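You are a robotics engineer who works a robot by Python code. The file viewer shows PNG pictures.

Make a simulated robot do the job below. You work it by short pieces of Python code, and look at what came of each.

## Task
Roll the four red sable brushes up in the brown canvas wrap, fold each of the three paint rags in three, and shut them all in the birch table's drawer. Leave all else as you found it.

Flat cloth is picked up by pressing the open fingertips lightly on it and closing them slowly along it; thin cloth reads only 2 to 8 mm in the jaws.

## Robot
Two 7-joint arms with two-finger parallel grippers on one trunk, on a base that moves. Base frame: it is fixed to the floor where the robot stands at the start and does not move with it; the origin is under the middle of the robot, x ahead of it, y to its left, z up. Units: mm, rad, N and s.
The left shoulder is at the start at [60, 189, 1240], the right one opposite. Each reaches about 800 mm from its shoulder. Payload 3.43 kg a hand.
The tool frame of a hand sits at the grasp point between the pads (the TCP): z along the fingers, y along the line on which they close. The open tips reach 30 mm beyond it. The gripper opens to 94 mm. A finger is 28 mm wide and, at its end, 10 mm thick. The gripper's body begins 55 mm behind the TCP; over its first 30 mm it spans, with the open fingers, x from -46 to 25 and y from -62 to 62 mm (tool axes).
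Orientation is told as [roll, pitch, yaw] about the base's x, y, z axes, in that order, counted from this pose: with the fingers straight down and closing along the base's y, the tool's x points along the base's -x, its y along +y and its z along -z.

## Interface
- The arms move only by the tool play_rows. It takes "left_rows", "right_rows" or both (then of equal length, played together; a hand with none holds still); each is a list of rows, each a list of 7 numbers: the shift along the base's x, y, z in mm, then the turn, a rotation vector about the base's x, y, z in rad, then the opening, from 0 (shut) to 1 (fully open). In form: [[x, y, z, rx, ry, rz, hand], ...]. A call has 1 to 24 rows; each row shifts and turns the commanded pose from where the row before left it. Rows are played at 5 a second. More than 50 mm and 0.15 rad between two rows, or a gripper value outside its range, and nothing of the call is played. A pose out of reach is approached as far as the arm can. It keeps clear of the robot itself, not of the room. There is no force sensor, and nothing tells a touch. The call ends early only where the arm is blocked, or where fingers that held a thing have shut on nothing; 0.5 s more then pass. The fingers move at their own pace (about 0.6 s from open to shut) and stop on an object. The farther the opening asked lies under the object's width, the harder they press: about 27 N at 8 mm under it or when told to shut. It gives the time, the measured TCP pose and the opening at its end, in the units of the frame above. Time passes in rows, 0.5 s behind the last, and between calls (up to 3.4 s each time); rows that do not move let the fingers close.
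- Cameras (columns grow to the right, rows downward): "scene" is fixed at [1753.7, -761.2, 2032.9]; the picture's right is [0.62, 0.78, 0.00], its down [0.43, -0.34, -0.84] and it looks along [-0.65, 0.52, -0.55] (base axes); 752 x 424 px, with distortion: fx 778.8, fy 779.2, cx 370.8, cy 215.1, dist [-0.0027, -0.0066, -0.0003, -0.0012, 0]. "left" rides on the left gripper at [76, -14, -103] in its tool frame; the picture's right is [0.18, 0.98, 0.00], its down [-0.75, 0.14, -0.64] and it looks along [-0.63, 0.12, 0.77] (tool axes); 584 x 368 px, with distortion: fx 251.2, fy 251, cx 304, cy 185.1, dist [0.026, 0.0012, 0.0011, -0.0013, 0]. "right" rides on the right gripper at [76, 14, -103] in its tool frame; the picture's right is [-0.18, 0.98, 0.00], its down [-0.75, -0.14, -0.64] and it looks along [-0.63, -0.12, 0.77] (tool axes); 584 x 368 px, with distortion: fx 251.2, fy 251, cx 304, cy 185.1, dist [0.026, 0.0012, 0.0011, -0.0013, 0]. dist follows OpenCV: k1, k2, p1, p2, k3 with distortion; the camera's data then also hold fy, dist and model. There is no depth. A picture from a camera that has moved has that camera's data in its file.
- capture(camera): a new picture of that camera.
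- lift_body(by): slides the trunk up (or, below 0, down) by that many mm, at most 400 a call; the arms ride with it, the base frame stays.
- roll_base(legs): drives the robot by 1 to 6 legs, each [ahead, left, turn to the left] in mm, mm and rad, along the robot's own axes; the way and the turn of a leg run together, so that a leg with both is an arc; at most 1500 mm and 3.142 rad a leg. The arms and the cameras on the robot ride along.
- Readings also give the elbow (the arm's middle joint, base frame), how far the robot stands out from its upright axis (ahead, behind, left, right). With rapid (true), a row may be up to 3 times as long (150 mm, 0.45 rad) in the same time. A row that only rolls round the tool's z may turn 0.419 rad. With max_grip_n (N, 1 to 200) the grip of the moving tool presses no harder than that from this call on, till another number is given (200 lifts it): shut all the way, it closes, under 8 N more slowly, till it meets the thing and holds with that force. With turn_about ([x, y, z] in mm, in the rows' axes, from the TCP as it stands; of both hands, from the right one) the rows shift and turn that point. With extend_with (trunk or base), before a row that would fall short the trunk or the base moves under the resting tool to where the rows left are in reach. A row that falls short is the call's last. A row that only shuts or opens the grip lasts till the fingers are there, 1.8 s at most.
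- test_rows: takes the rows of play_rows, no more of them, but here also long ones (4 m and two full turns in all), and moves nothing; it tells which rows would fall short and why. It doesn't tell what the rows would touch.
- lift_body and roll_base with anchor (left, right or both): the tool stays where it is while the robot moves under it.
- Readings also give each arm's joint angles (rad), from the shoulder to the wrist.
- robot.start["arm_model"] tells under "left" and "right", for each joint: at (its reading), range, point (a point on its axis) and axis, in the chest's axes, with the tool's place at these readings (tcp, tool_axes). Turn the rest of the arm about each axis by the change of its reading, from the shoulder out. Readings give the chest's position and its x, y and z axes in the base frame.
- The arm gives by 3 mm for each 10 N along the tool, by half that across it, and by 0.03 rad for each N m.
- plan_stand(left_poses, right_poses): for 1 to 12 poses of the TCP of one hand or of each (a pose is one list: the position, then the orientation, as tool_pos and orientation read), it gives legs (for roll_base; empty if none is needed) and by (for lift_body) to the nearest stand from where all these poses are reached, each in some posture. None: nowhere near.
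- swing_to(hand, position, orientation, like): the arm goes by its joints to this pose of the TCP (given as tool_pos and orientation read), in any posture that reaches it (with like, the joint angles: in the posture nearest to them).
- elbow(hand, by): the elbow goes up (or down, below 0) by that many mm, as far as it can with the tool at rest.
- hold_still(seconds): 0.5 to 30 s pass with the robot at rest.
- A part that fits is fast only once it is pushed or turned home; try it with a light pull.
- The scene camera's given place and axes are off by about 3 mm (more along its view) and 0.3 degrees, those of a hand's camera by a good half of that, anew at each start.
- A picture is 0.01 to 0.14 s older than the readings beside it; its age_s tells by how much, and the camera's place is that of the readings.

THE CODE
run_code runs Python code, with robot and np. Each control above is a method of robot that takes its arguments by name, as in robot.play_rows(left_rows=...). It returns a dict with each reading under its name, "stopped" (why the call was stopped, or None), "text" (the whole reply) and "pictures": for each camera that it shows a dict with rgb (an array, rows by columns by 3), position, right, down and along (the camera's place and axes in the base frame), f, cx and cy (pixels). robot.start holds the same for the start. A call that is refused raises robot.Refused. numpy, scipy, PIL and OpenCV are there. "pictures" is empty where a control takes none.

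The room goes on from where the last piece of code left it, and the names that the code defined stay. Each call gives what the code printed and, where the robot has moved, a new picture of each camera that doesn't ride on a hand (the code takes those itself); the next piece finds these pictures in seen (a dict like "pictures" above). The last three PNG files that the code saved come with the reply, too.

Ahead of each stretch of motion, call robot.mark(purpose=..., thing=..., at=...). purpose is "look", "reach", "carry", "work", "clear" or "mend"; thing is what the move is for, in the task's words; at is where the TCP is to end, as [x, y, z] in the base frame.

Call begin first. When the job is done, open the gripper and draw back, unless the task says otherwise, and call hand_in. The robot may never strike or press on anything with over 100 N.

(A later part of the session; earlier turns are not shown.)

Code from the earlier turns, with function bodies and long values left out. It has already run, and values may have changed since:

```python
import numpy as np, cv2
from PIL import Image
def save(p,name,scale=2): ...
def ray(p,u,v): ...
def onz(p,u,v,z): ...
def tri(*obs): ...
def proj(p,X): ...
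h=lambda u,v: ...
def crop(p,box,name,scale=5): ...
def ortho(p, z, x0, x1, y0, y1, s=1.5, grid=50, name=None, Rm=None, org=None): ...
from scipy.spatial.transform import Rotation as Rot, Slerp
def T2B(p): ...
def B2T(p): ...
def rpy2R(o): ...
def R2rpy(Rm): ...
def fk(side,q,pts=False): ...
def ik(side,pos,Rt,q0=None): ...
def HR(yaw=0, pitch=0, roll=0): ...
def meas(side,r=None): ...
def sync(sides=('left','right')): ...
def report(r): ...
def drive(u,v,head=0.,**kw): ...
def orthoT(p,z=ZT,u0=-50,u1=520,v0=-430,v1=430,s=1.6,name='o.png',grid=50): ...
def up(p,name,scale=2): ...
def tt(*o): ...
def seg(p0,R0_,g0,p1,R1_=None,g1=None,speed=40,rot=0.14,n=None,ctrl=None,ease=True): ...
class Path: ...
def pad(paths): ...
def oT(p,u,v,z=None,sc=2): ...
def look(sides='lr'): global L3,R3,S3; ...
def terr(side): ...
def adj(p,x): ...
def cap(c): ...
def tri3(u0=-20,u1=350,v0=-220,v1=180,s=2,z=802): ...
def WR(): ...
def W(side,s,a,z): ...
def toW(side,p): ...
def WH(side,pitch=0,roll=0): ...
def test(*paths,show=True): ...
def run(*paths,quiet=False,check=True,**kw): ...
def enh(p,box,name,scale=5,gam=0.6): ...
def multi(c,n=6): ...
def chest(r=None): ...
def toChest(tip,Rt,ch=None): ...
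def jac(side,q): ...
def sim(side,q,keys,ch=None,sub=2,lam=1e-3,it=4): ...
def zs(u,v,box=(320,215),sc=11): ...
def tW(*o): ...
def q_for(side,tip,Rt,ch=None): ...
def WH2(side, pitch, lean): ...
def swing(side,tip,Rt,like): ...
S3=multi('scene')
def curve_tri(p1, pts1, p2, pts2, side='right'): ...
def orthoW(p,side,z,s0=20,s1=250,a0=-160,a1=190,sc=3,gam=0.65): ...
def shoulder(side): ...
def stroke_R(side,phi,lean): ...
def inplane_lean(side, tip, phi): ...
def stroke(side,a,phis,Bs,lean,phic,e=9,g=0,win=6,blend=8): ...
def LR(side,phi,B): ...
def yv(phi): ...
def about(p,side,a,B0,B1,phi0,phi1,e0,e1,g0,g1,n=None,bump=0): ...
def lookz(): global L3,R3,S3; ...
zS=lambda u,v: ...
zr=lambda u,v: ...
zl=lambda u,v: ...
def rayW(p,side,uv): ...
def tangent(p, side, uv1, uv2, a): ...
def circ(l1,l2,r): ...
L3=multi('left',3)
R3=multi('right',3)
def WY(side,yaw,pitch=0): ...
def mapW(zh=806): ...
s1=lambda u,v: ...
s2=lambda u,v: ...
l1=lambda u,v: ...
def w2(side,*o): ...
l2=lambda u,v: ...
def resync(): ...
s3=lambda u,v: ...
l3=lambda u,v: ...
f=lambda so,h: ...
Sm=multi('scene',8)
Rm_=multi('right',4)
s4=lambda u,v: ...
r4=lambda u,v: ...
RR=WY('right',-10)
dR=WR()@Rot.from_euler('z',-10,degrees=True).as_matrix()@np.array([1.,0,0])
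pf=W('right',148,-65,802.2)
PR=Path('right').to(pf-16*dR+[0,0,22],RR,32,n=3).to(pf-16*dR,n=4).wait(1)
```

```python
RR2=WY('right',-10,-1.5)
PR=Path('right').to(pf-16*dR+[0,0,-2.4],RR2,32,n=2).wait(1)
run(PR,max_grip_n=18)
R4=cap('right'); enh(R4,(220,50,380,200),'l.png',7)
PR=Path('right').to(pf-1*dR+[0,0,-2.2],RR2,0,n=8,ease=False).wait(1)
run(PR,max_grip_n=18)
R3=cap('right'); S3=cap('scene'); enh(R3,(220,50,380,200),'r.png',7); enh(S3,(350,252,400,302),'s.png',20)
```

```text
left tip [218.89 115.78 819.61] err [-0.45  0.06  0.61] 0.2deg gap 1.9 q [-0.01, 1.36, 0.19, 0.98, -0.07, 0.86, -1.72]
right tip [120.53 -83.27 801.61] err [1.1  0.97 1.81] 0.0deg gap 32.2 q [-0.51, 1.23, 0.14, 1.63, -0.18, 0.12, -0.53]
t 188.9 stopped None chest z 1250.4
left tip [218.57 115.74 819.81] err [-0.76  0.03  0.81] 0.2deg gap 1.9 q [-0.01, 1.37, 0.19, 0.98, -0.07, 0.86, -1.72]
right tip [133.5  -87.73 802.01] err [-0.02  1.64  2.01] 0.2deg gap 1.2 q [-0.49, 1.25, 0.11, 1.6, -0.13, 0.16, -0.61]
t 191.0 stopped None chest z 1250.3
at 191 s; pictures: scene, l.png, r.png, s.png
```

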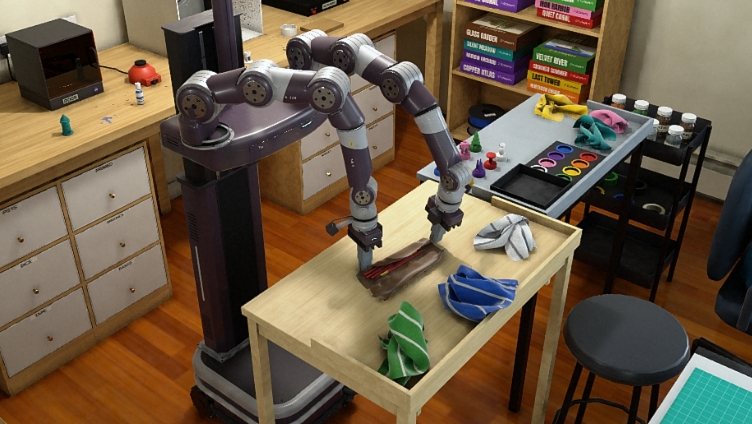

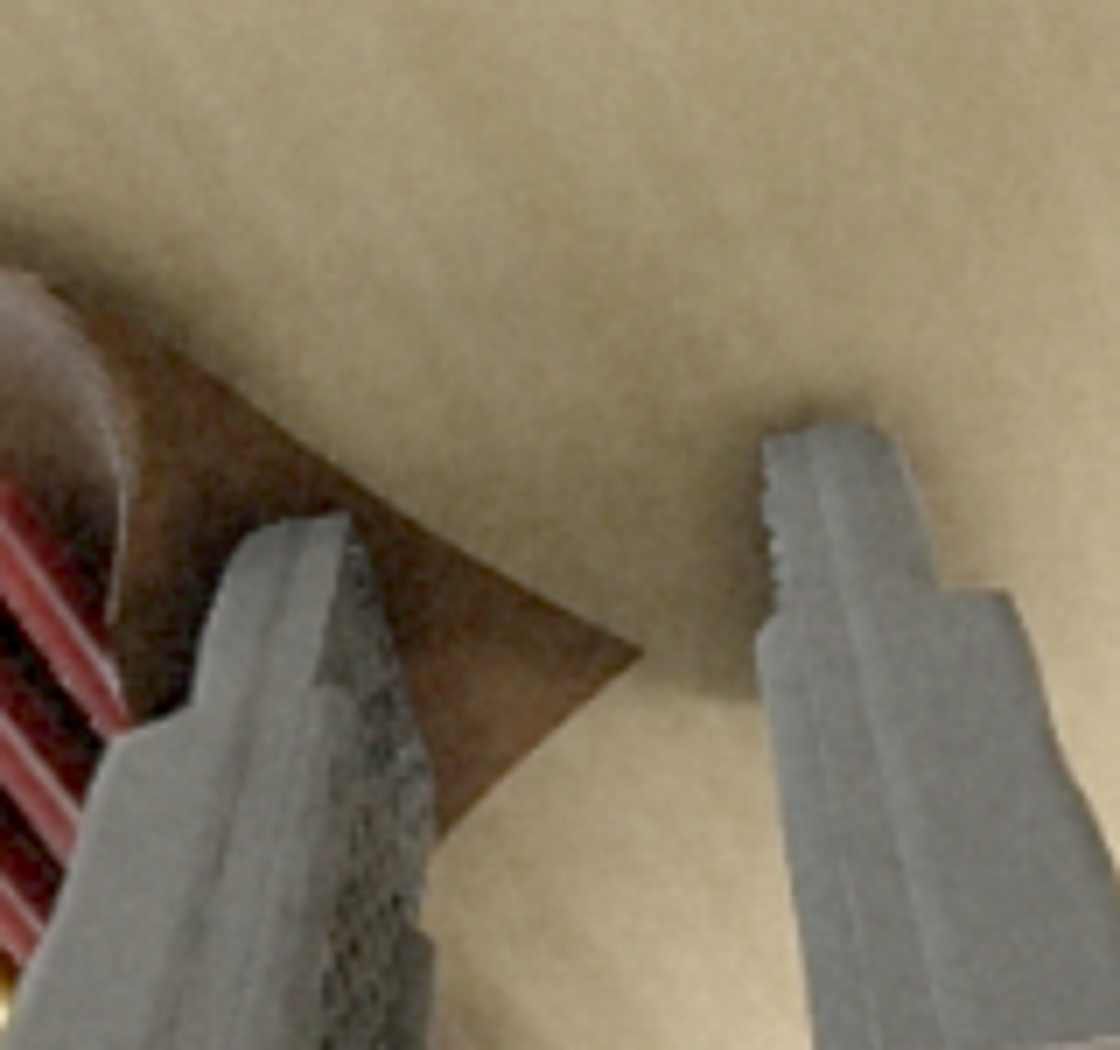

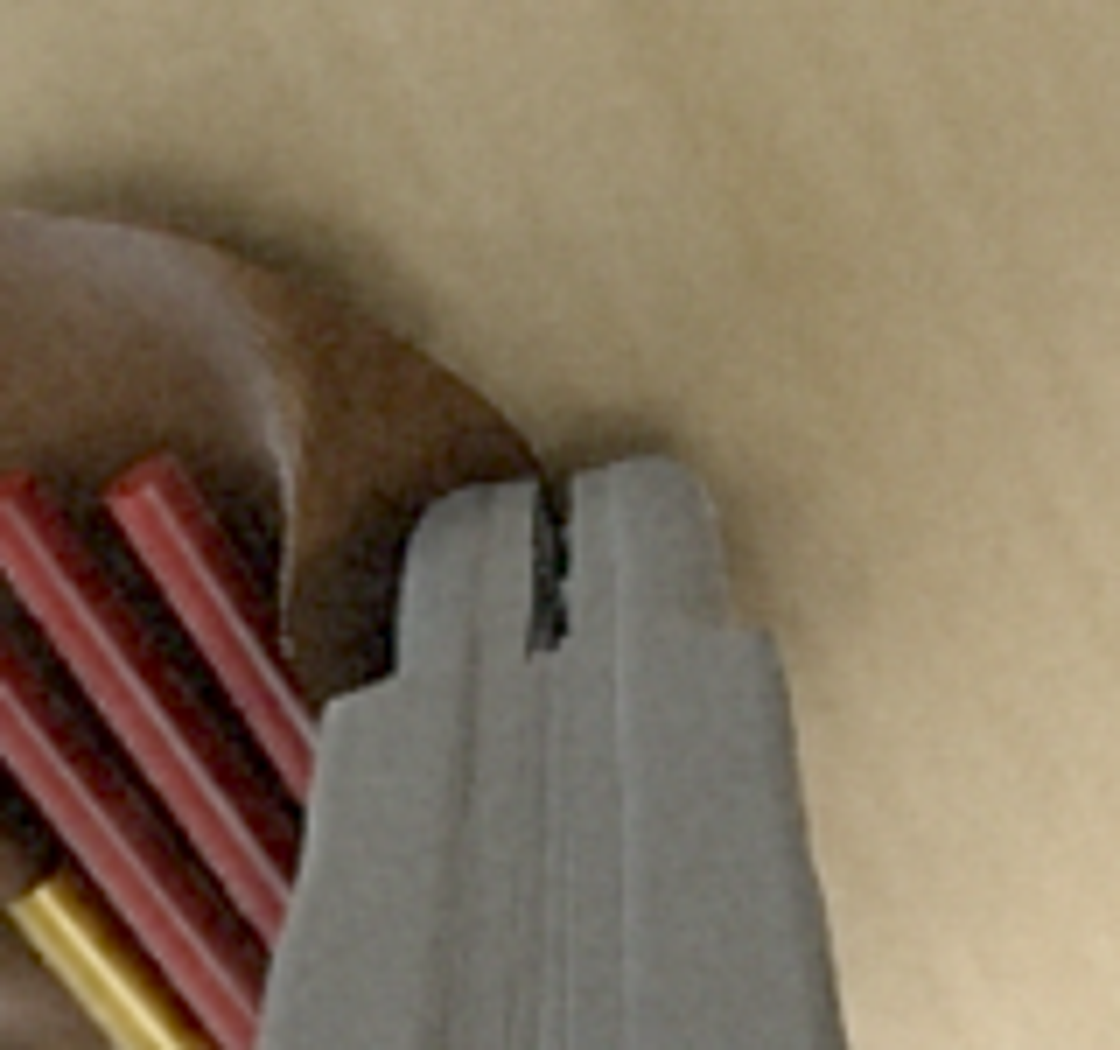

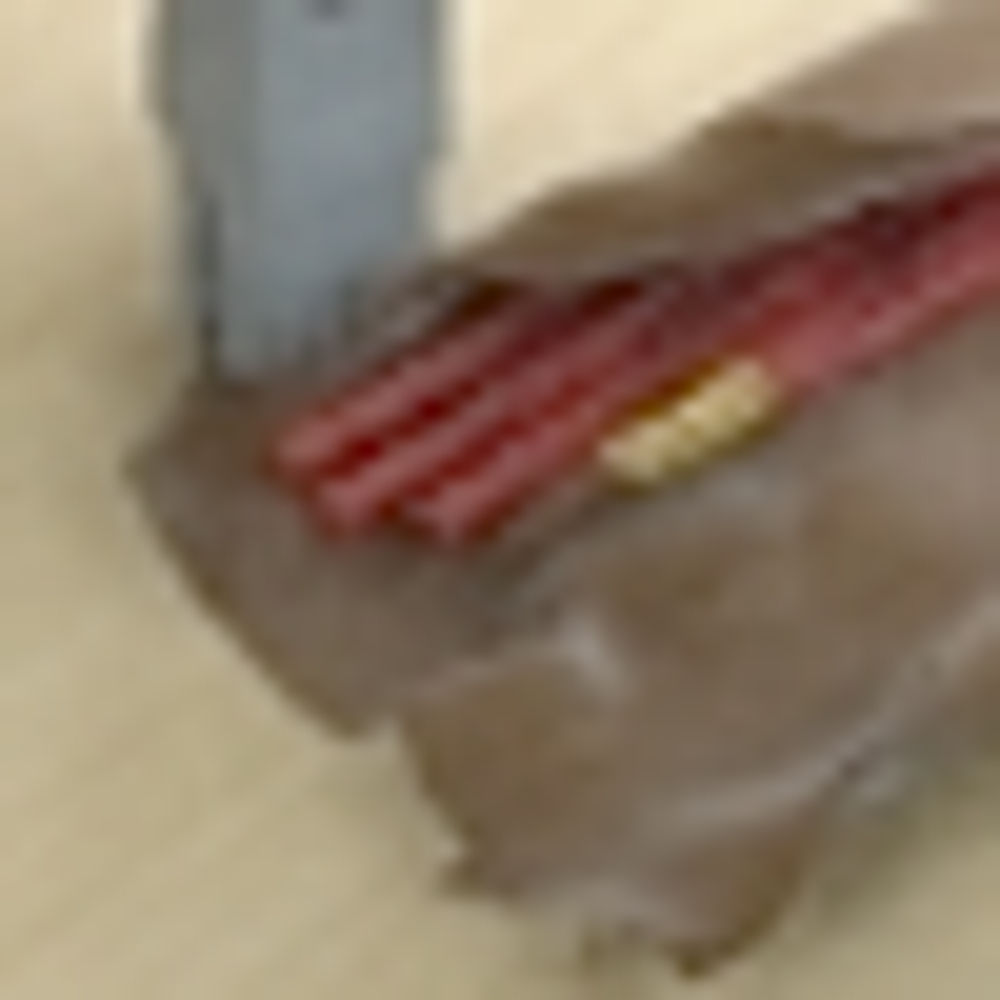

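```python
robot.mark(purpose='work',thing='brown canvas wrap (first turn over the brushes)',at=T2B(W('right',205,-96,847)).tolist())
PR=Path('right').to(W('right',166,-90,848),WY('right',-2,3),0,n=6,ctrl=[W('right',147,-70,830)]).to(W('right',198,-96,819),WY('right',0,15),0,n=7,ctrl=[W('right',182,-95,849),W('right',196,-96,835)])
PL=Path('left').wait(3).to(W('left',186,151,826),n=4).to(W('left',196,151,815),n=6)
print([round(np.linalg.norm(a[0]-b[0])) for a,b in zip(PL.k,PR.k)])
run(PL,PR,max_grip_n=18)
lookz()
```

```text
[224, 226, 230, 236, 240, 244, 245, 246, 247, 248, 248, 248, 248]
left tip [225.11 114.72 819.31] err [-0.14  0.05  1.31] 0.2deg gap 1.9 q [-0.01, 1.39, 0.17, 0.95, -0.07, 0.89, -1.72]
right tip [ 179.01 -128.04  819.71] err [0.69 0.89 0.71] 0.2deg gap 1.2 q [-0.28, 1.41, -0.03, 1.27, 0.17, 0.72, -1.25]
t 194.1 stopped None chest z 1250.2
at 194 s; pictures: scene, s.png, r.png, l.png
```

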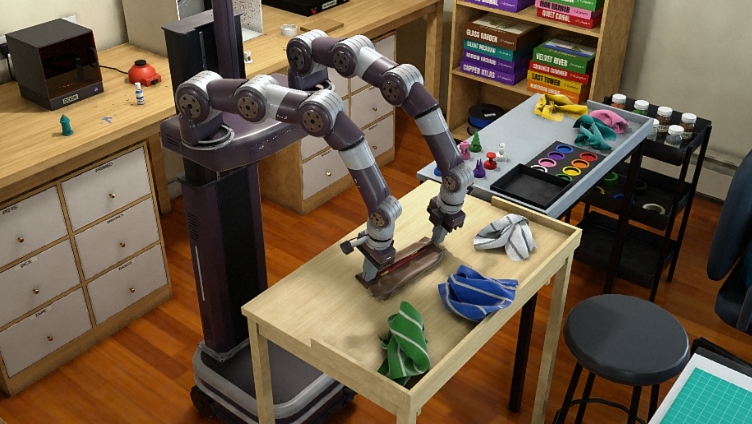

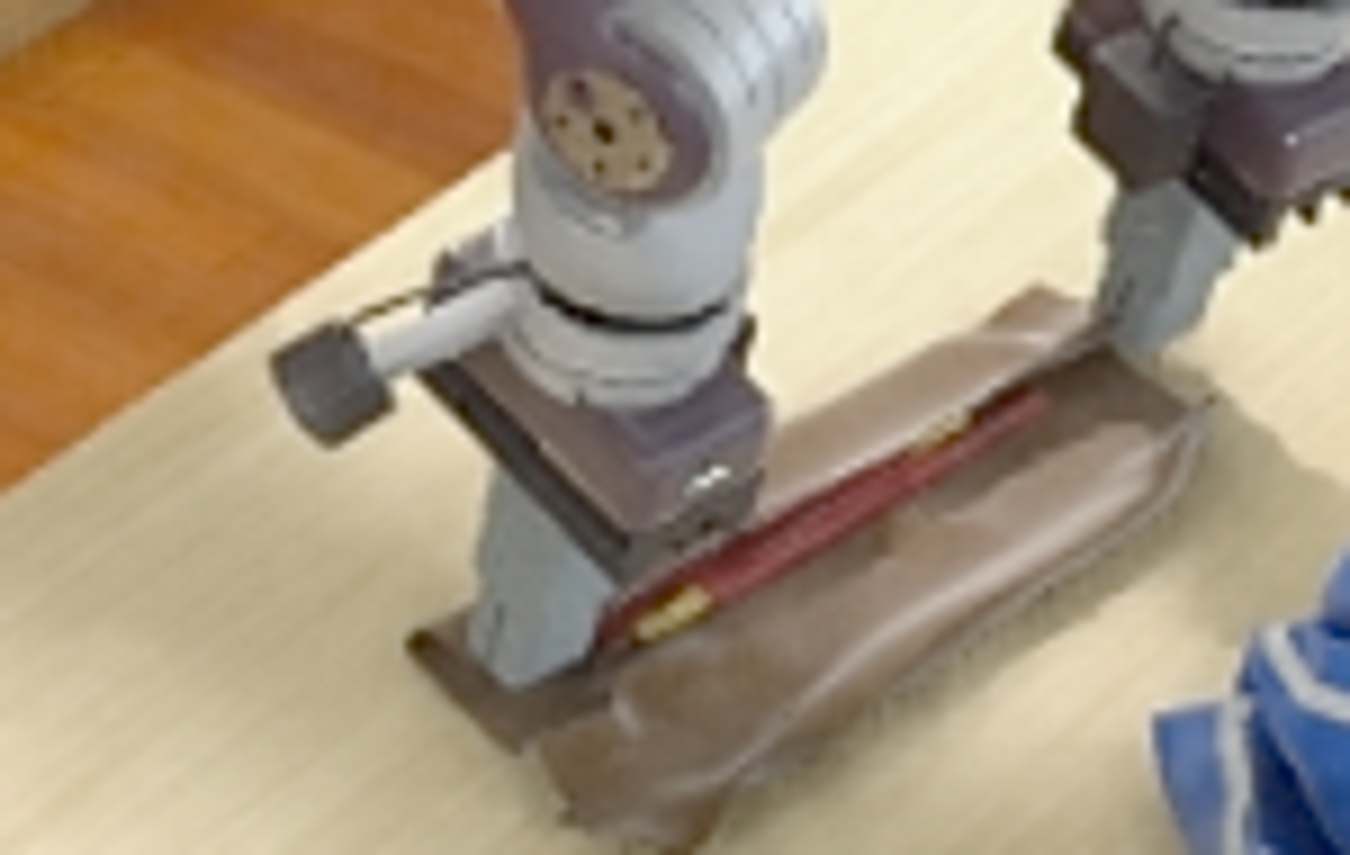

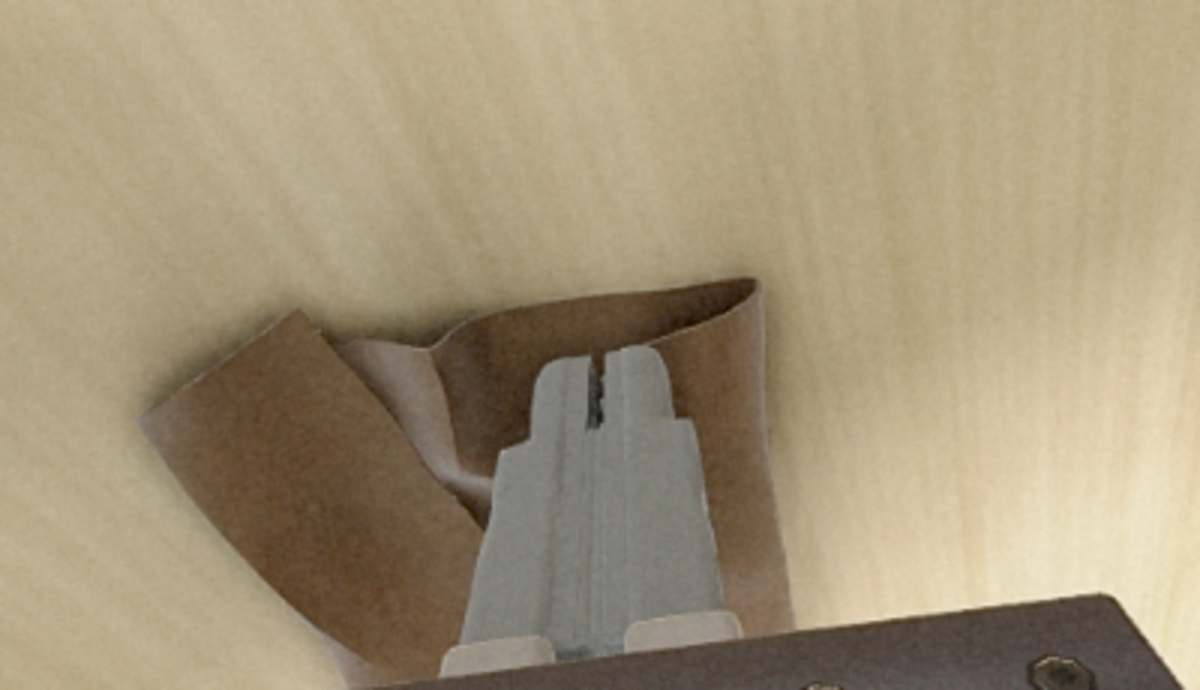

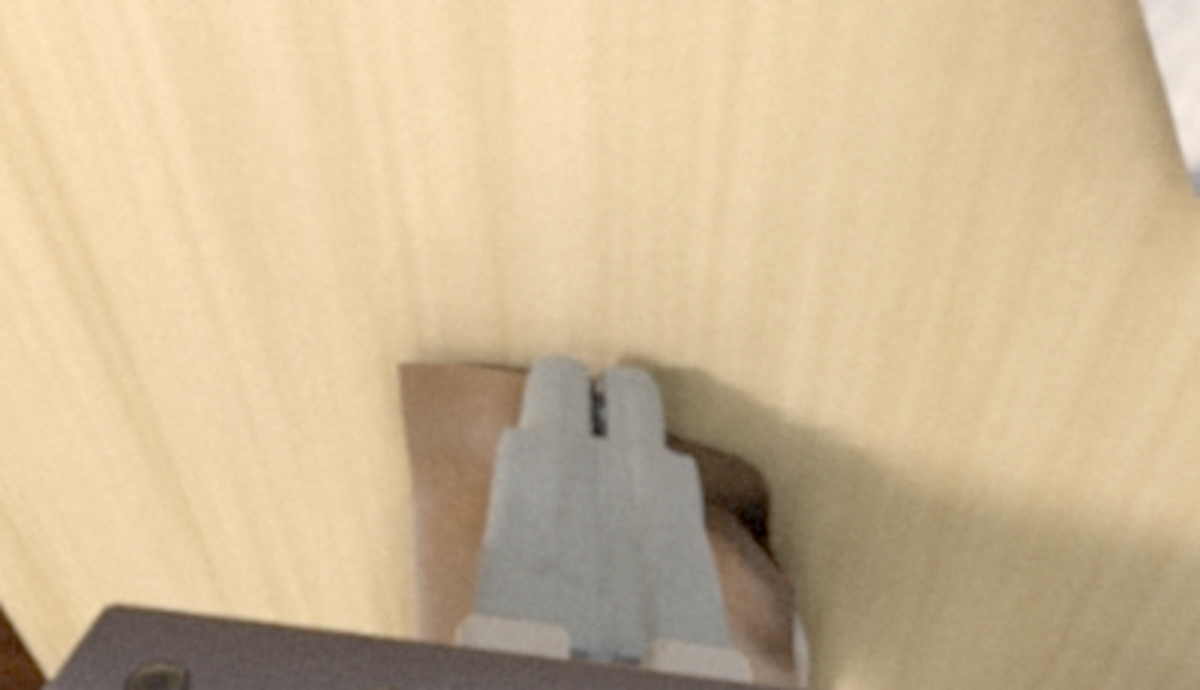

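```python
robot.mark(purpose='clear',thing='brown canvas wrap',at=T2B(W('right',182,-38,885)).tolist())
PR=Path('right').to(W('right',207,-97,818.5),WY('right',0,10),16,n=2).to(W('right',226,-98,820),WY('right',0,4),16,n=3).to(W('right',182,-38,855),WH('right'),66,n=6,ctrl=[W('right',228,-98,852),W('right',200,-55,860)])
PL=Path('left').to(W('left',205,151,813),WY('left',0,10),16,n=2).to(W('left',222,151,813),WY('left',0,4),16,n=3).to(W('left',182,80,855),WH('left'),66,n=6,ctrl=[W('left',224,151,852),W('left',200,100,860)])
run(PL,PR,max_grip_n=18)
lookz(); enh(S3,(340,228,460,305),'s.png',11)
```

```text
left tip [198.76  47.06 859.3 ] err [-0.37 -0.12  1.3 ] 0.2deg gap 65.5 q [-0.14, 0.97, 0.42, 1.39, -0.01, 0.36, -1.59]
right tip [173.29 -67.88 855.4 ] err [0.65 1.15 0.4 ] 0.3deg gap 65.5 q [-0.47, 1.19, 0.05, 1.51, 0.0, 0.39, -0.92]
t 196.7 stopped None chest z 1250.3
at 197 s; pictures: scene, r.png, l.png, s.png
```

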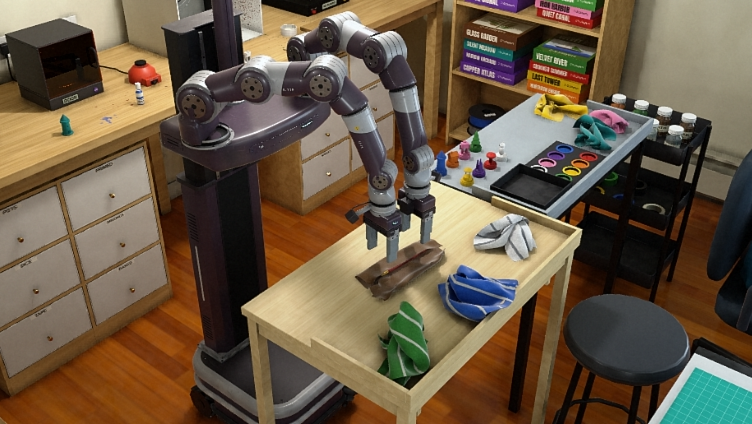

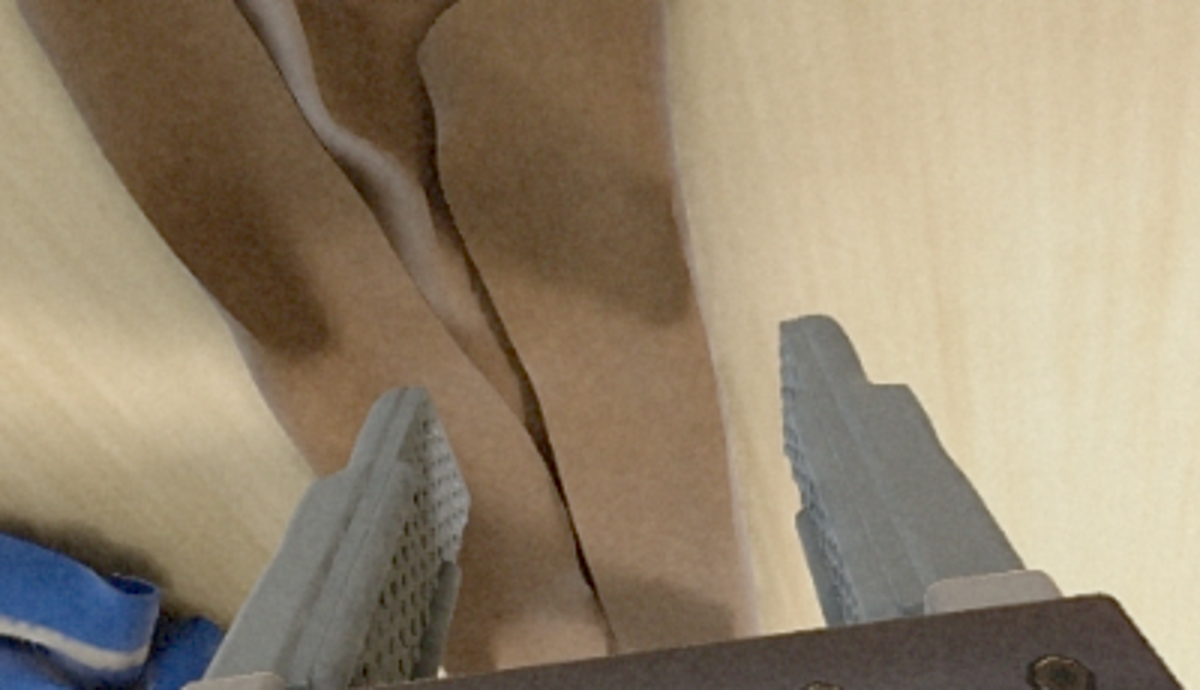

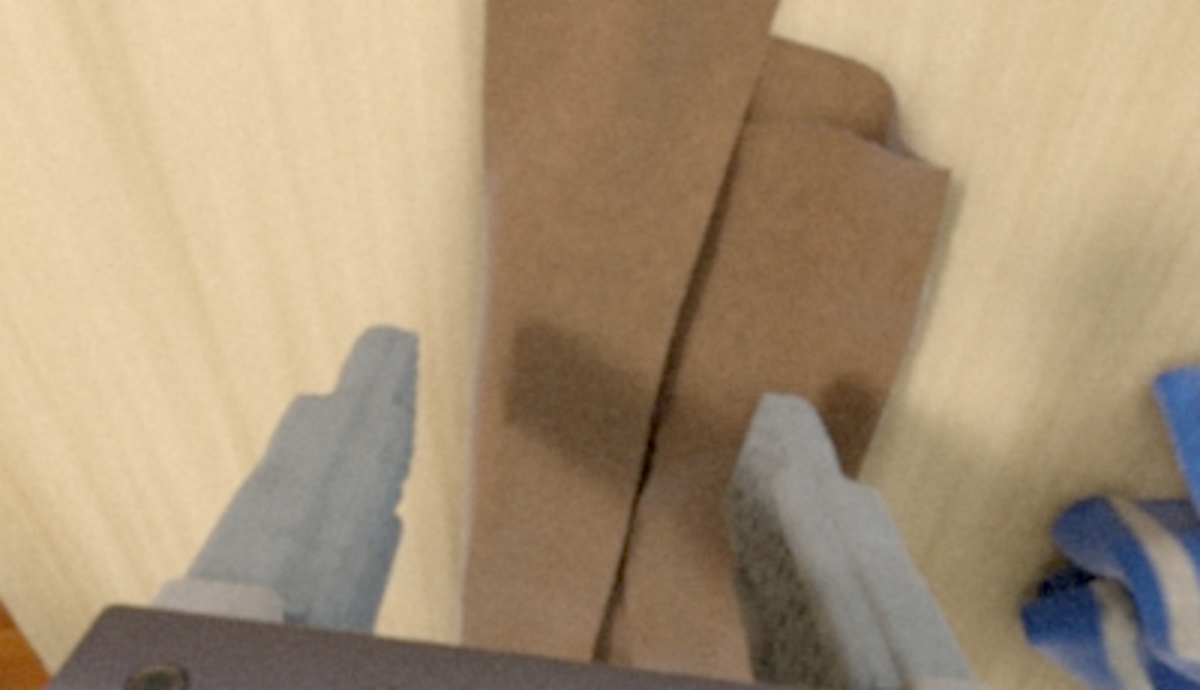

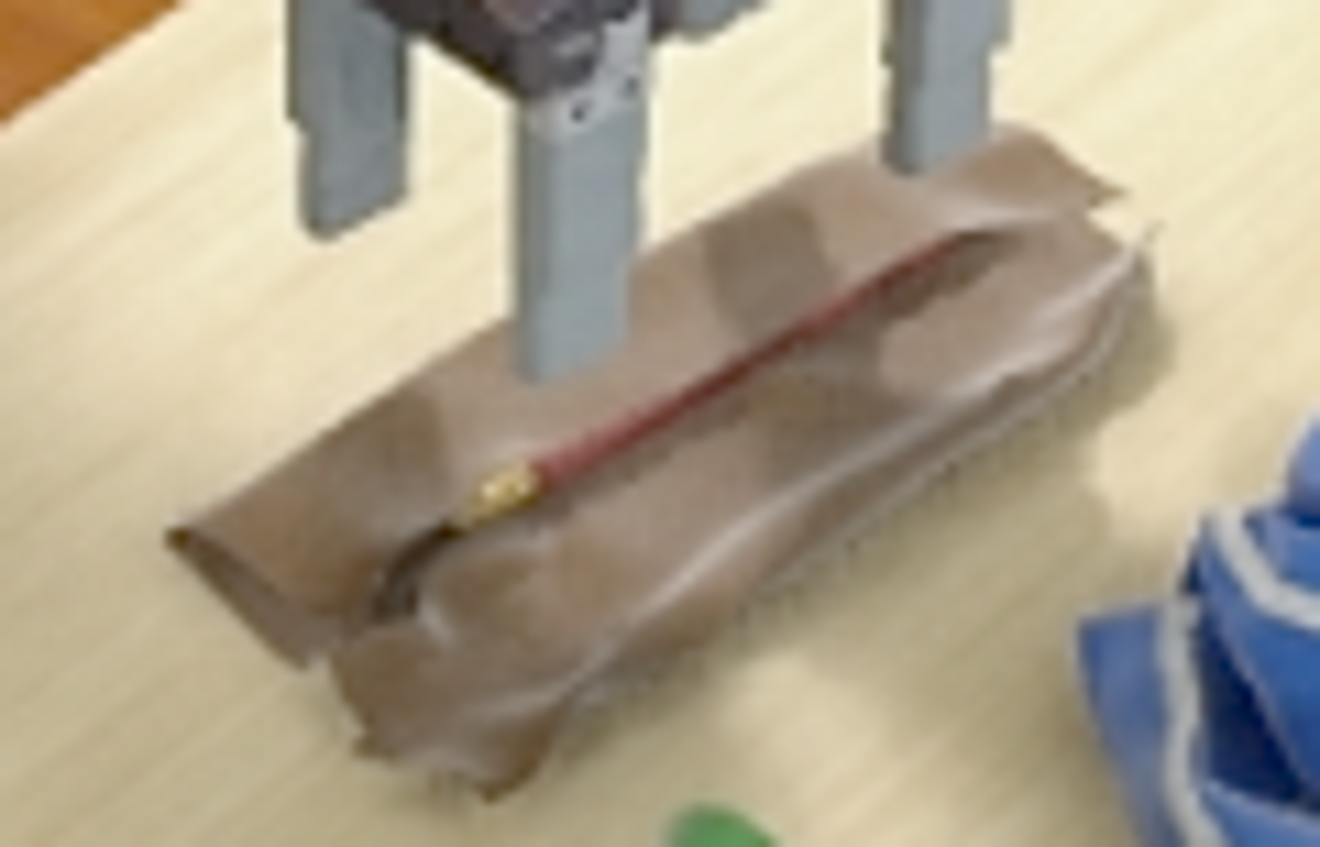

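```python
def maps(zh=810,s0=110,s1=310,a0=-150,a1=190,sc=2.8):
    a=orthoW(L3,'left',zh,s0,s1,a0,a1,sc); b=orthoW(R3,'right',zh,s0,s1,a0,a1,sc); c=orthoW(S3,'right',zh,s0,s1,a0,a1,sc)
    Image.fromarray(np.vstack([np.hstack([a,b]),np.hstack([c,c*0])])).save('o.png')
maps()
```

```text
at 197 s; pictures: o.png
```

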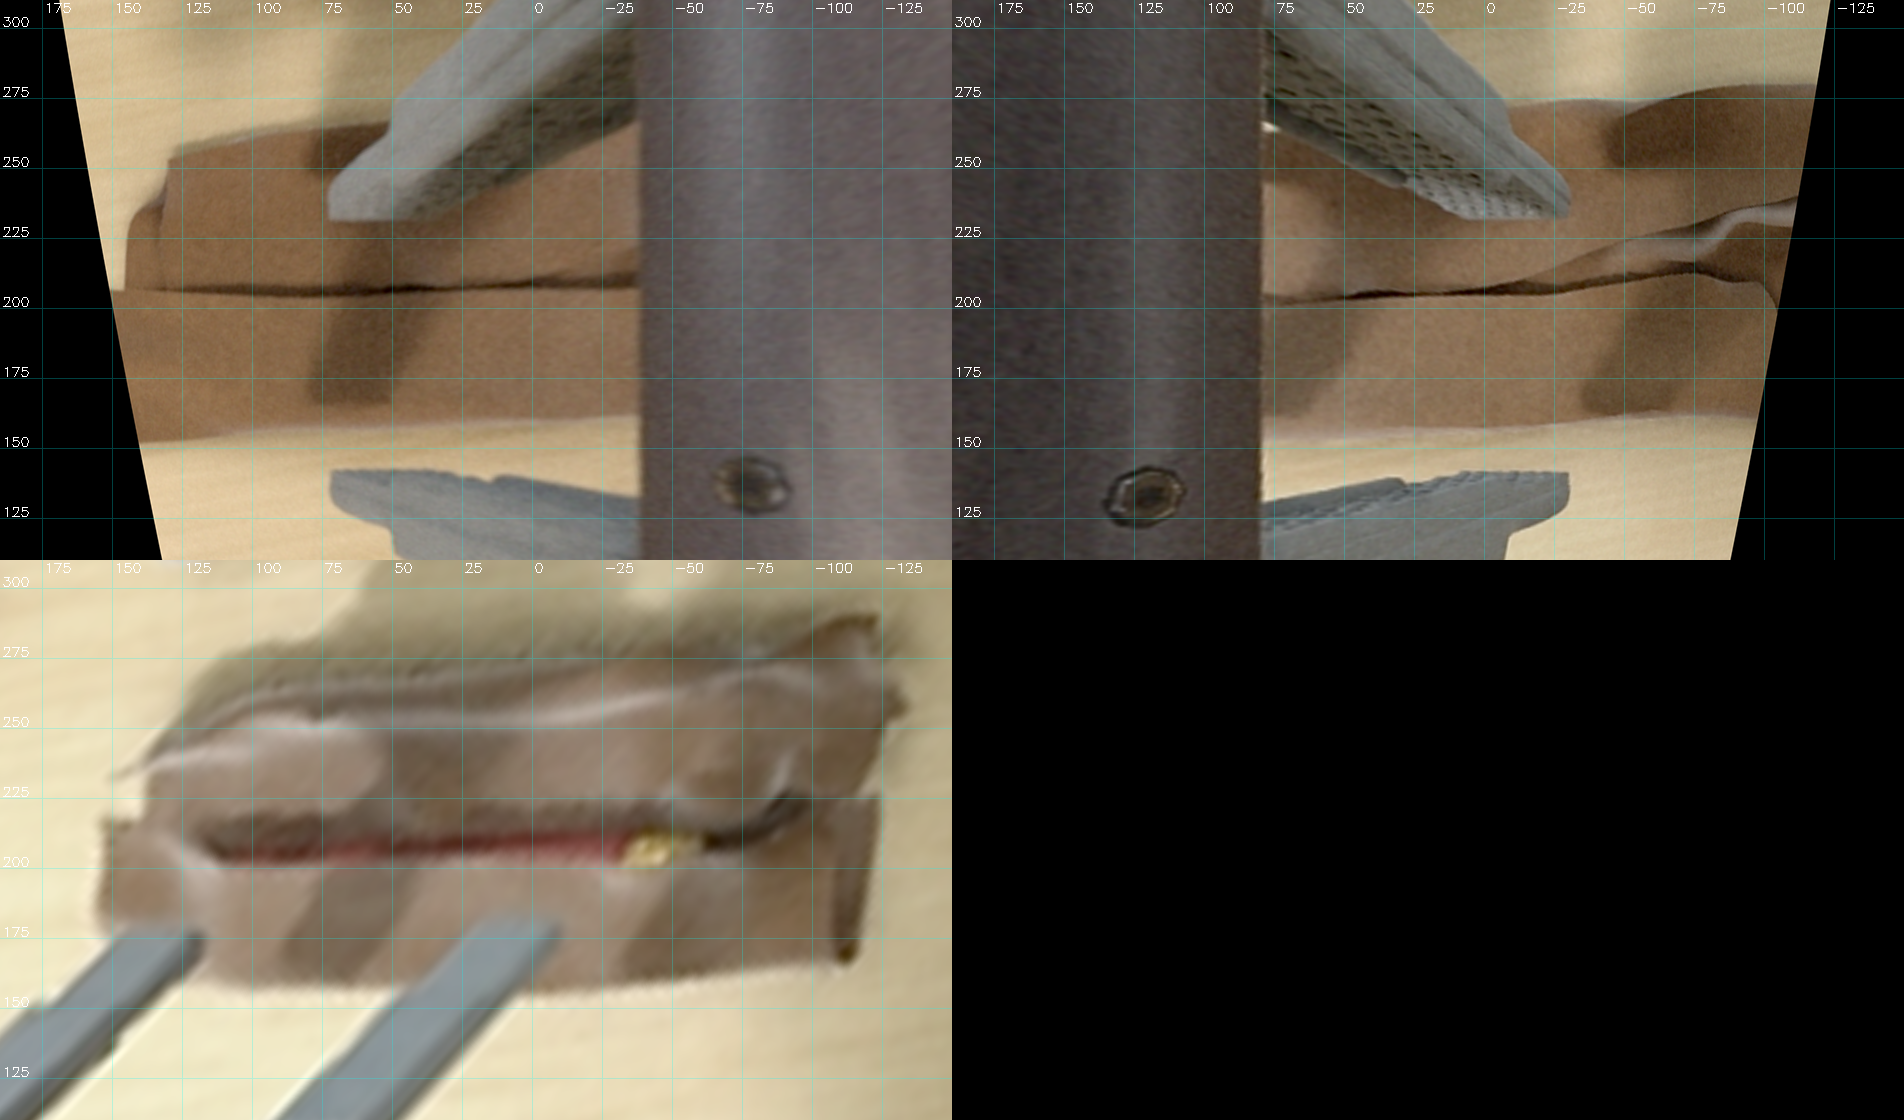

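```python
robot.mark(purpose='work',thing='brown canvas wrap (snug the core)',at=T2B(W('right',172,-32,836)).tolist())
aR,aL=-34,82
PR=Path('right').to(W('right',184.5,aR,822),None,55,n=3).to(W('right',184.5,aR,805.6),n=3).wait(1)
PL=Path('left').to(W('left',183.5,aL,822),None,55,n=3).to(W('left',183.5,aL,804.6),n=3).wait(1)
run(PL,PR,max_grip_n=5)
lookz(); enh(S3,(340,228,460,305),'s.png',11)
```

```text
left tip [200.26  49.12 808.5 ] err [-0.69  0.23  0.9 ] 0.3deg gap 55.7 q [-0.14, 1.13, 0.41, 1.27, -0.0, 0.34, -1.6]
right tip [176.72 -64.43 805.8 ] err [0.93 1.09 0.2 ] 0.4deg gap 55.7 q [-0.48, 1.33, 0.06, 1.38, -0.01, 0.36, -0.9]
t 198.5 stopped None chest z 1250.3
at 199 s; pictures: scene, r.png, l.png, s.png
```

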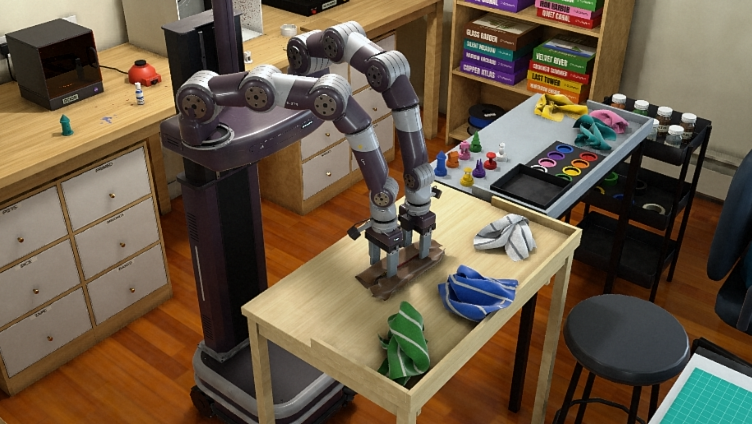

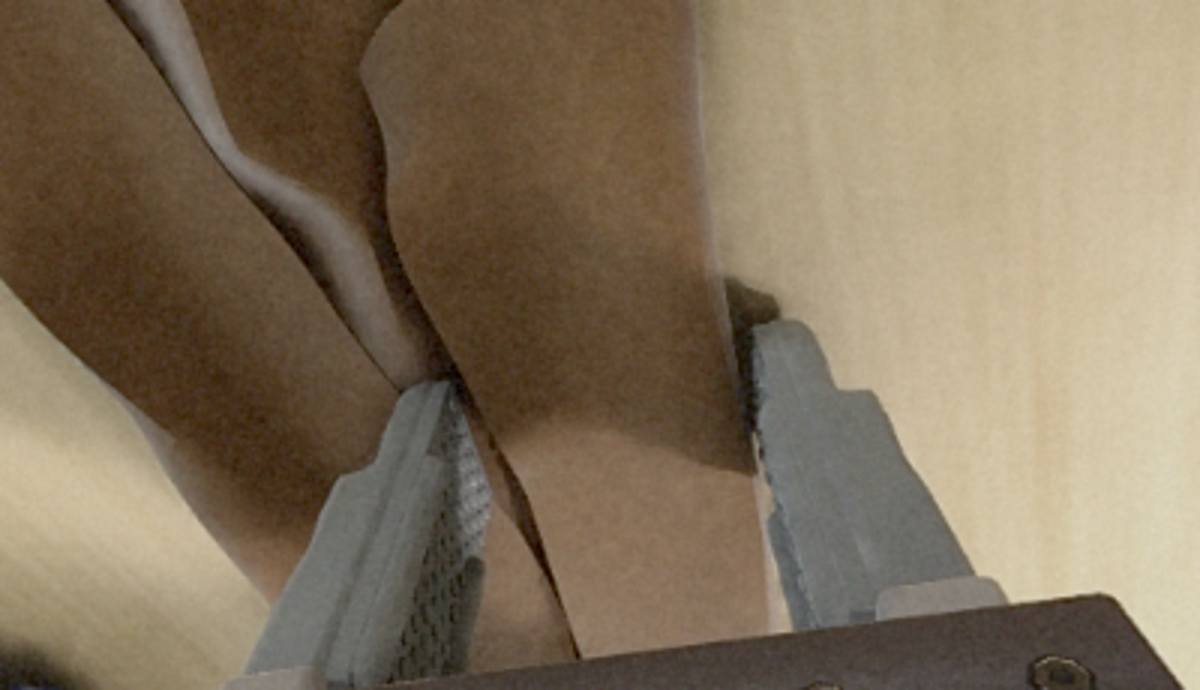

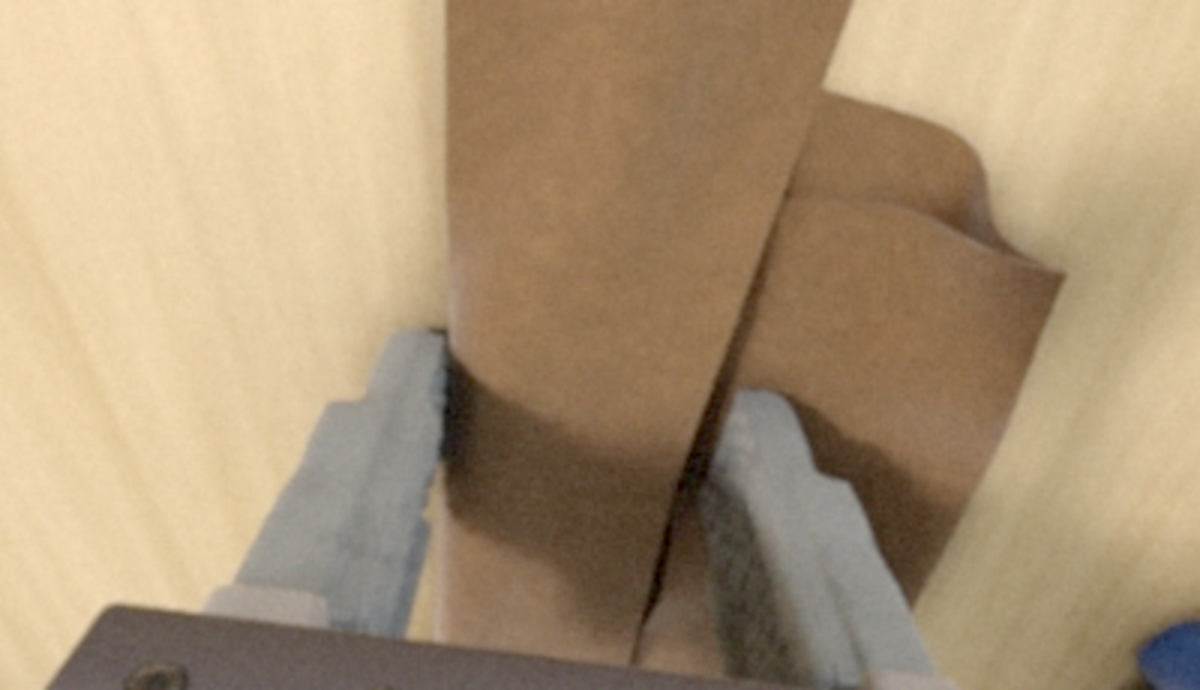

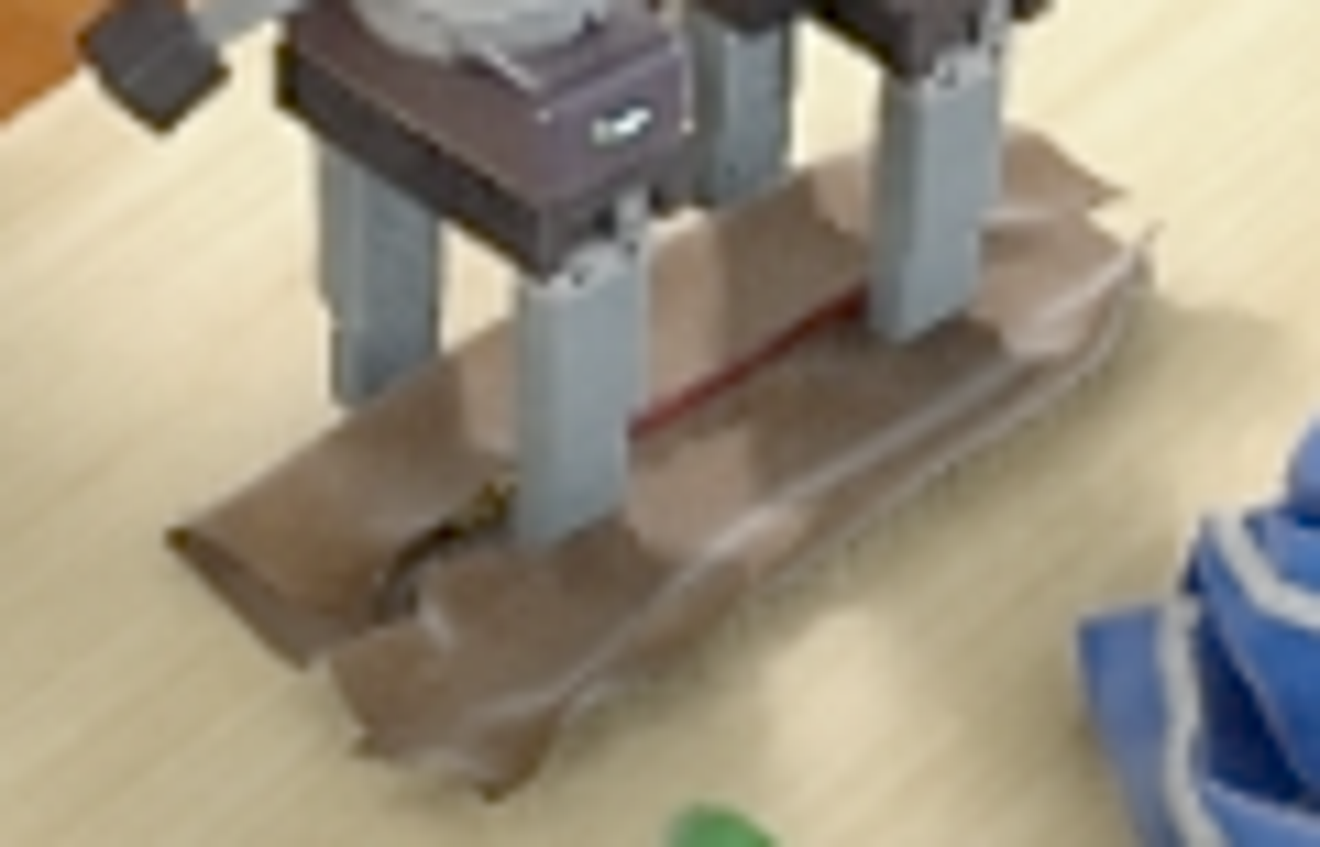

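```python
PR=Path('right').to(W('right',173,aR,805.6),None,26,n=10,ease=False).wait(2)
PL=Path('left').to(W('left',170,aL,804.6),None,26,n=10,ease=False).wait(2)
run(PL,PR,max_grip_n=5)
lookz(); enh(S3,(340,228,460,305),'s.png',11)
```

```text
left tip [188.35  51.12 808.8 ] err [ 0.69 -0.12  1.2 ] 0.3deg gap 42.0 q [-0.14, 1.09, 0.45, 1.32, -0.01, 0.28, -1.59]
right tip [165.69 -62.62 806.1 ] err [1.22 0.9  0.5 ] 0.2deg gap 42.5 q [-0.49, 1.31, 0.08, 1.42, -0.01, 0.33, -0.89]
t 201.0 stopped None chest z 1250.3
at 201 s; pictures: scene, r.png, l.png, s.png
```

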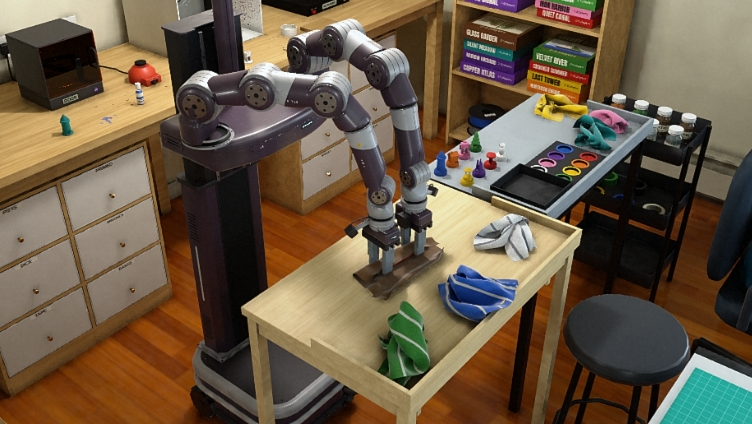

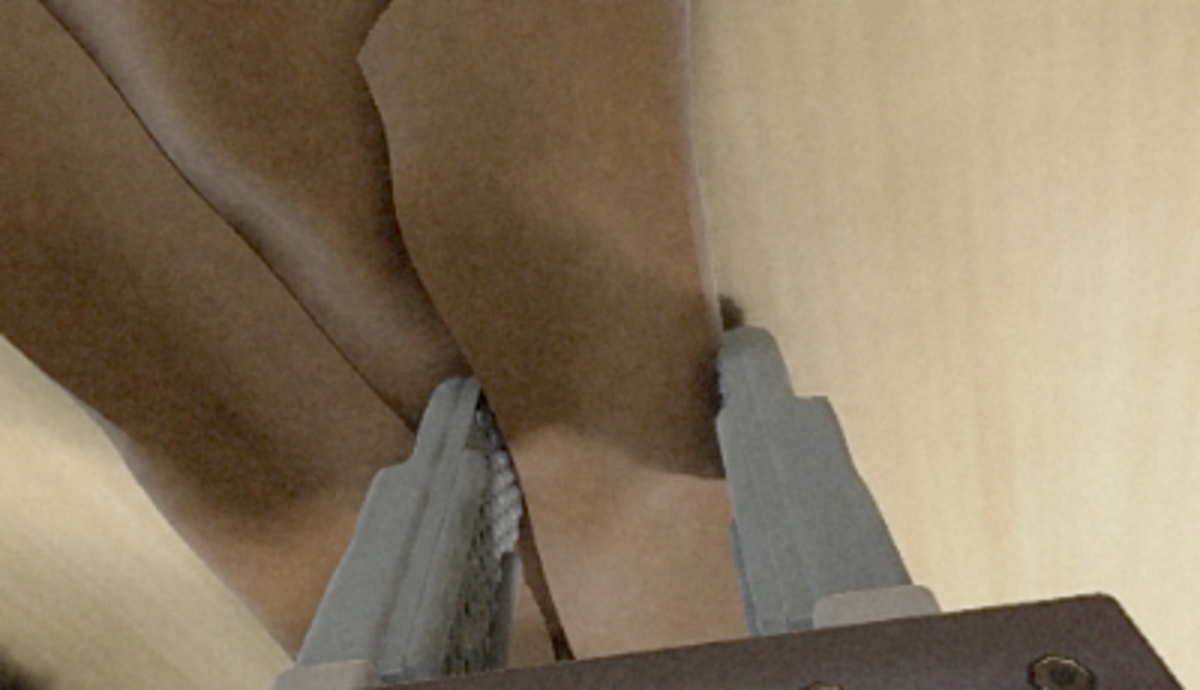

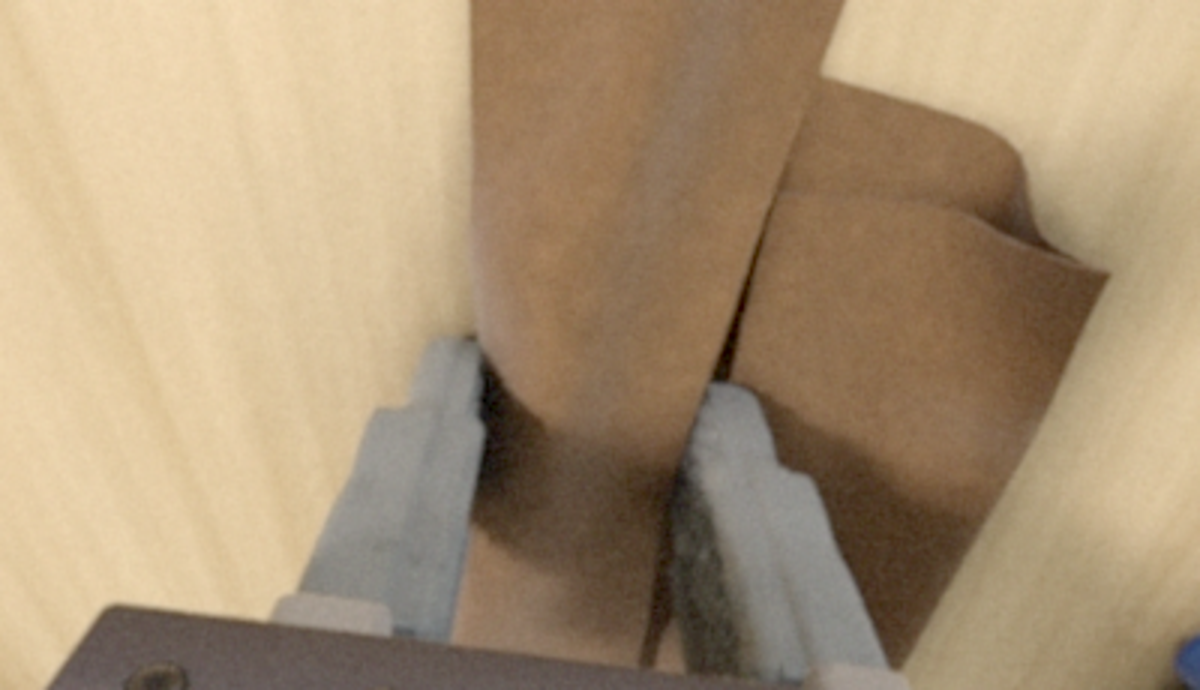

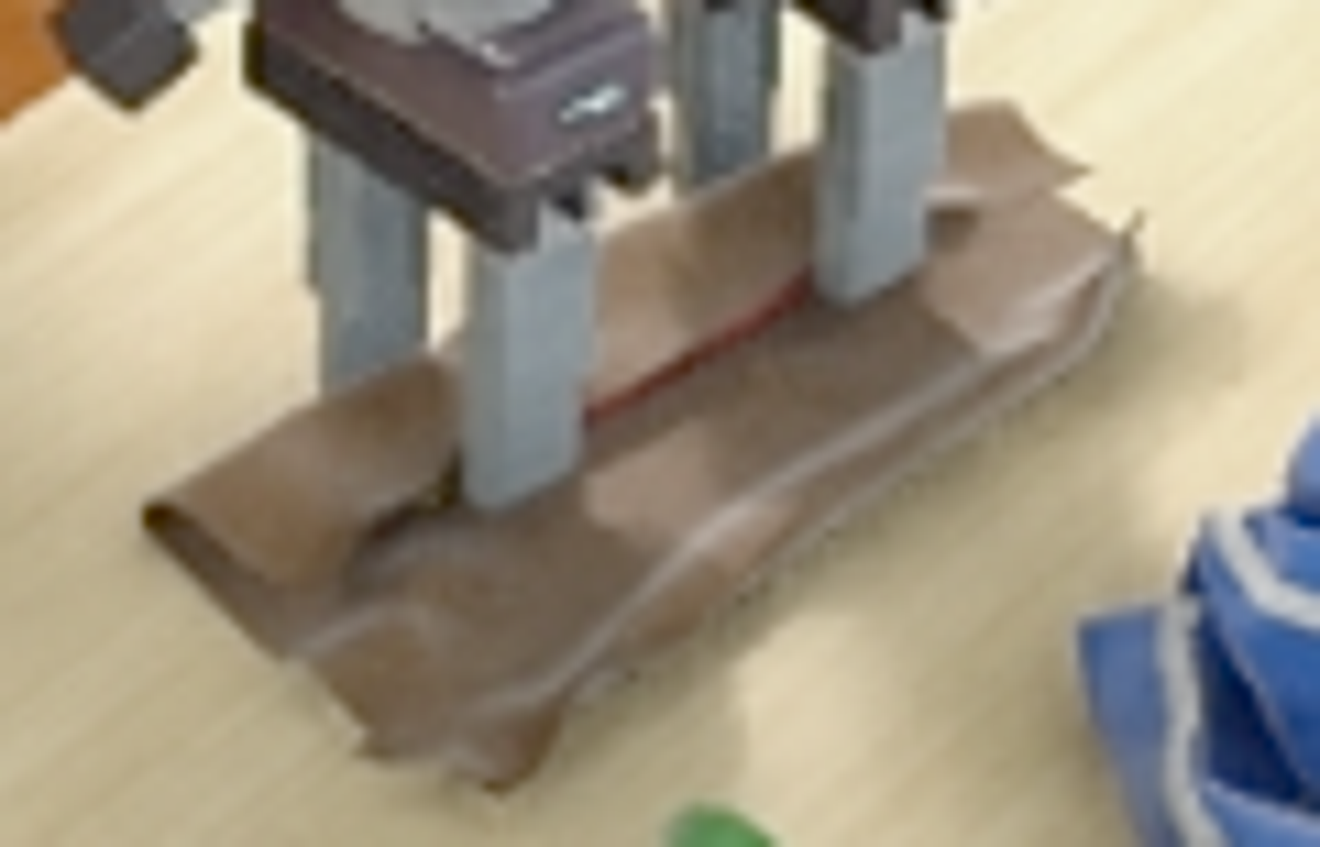

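```python
robot.mark(purpose='reach',thing='brown canvas wrap (far hem)',at=T2B(W('right',222,-85,880)).tolist())
PR=Path('right').to(W('right',174,aR,805.8),None,50,n=1).wait(1).to(W('right',175,aR,832),None,50,n=2).to(W('right',222,-82,852),None,36,n=5,ctrl=[W('right',178,-45,852)])
PL=Path('left').to(W('left',171,aL,805),None,50,n=1).wait(1).to(W('left',172,aL,832),None,50,n=2).to(W('left',215,112,852),None,36,n=5,ctrl=[W('left',175,90,852)])
run(PL,PR,max_grip_n=18)
lookz(); enh(S3,(340,228,460,305),'s.png',11)
```

```text
left tip [236.52  72.43 855.4 ] err [-0.66 -0.53  0.4 ] 0.1deg gap 36.0 q [-0.08, 1.07, 0.35, 1.24, 0.0, 0.48, -1.67]
right tip [ 205.61 -118.47  852.1 ] err [1.23 0.84 0.1 ] 0.4deg gap 35.5 q [-0.35, 1.2, 0.07, 1.46, -0.02, 0.41, -1.04]
t 203.5 stopped None chest z 1250.3
at 204 s; pictures: scene, r.png, l.png, s.png
```

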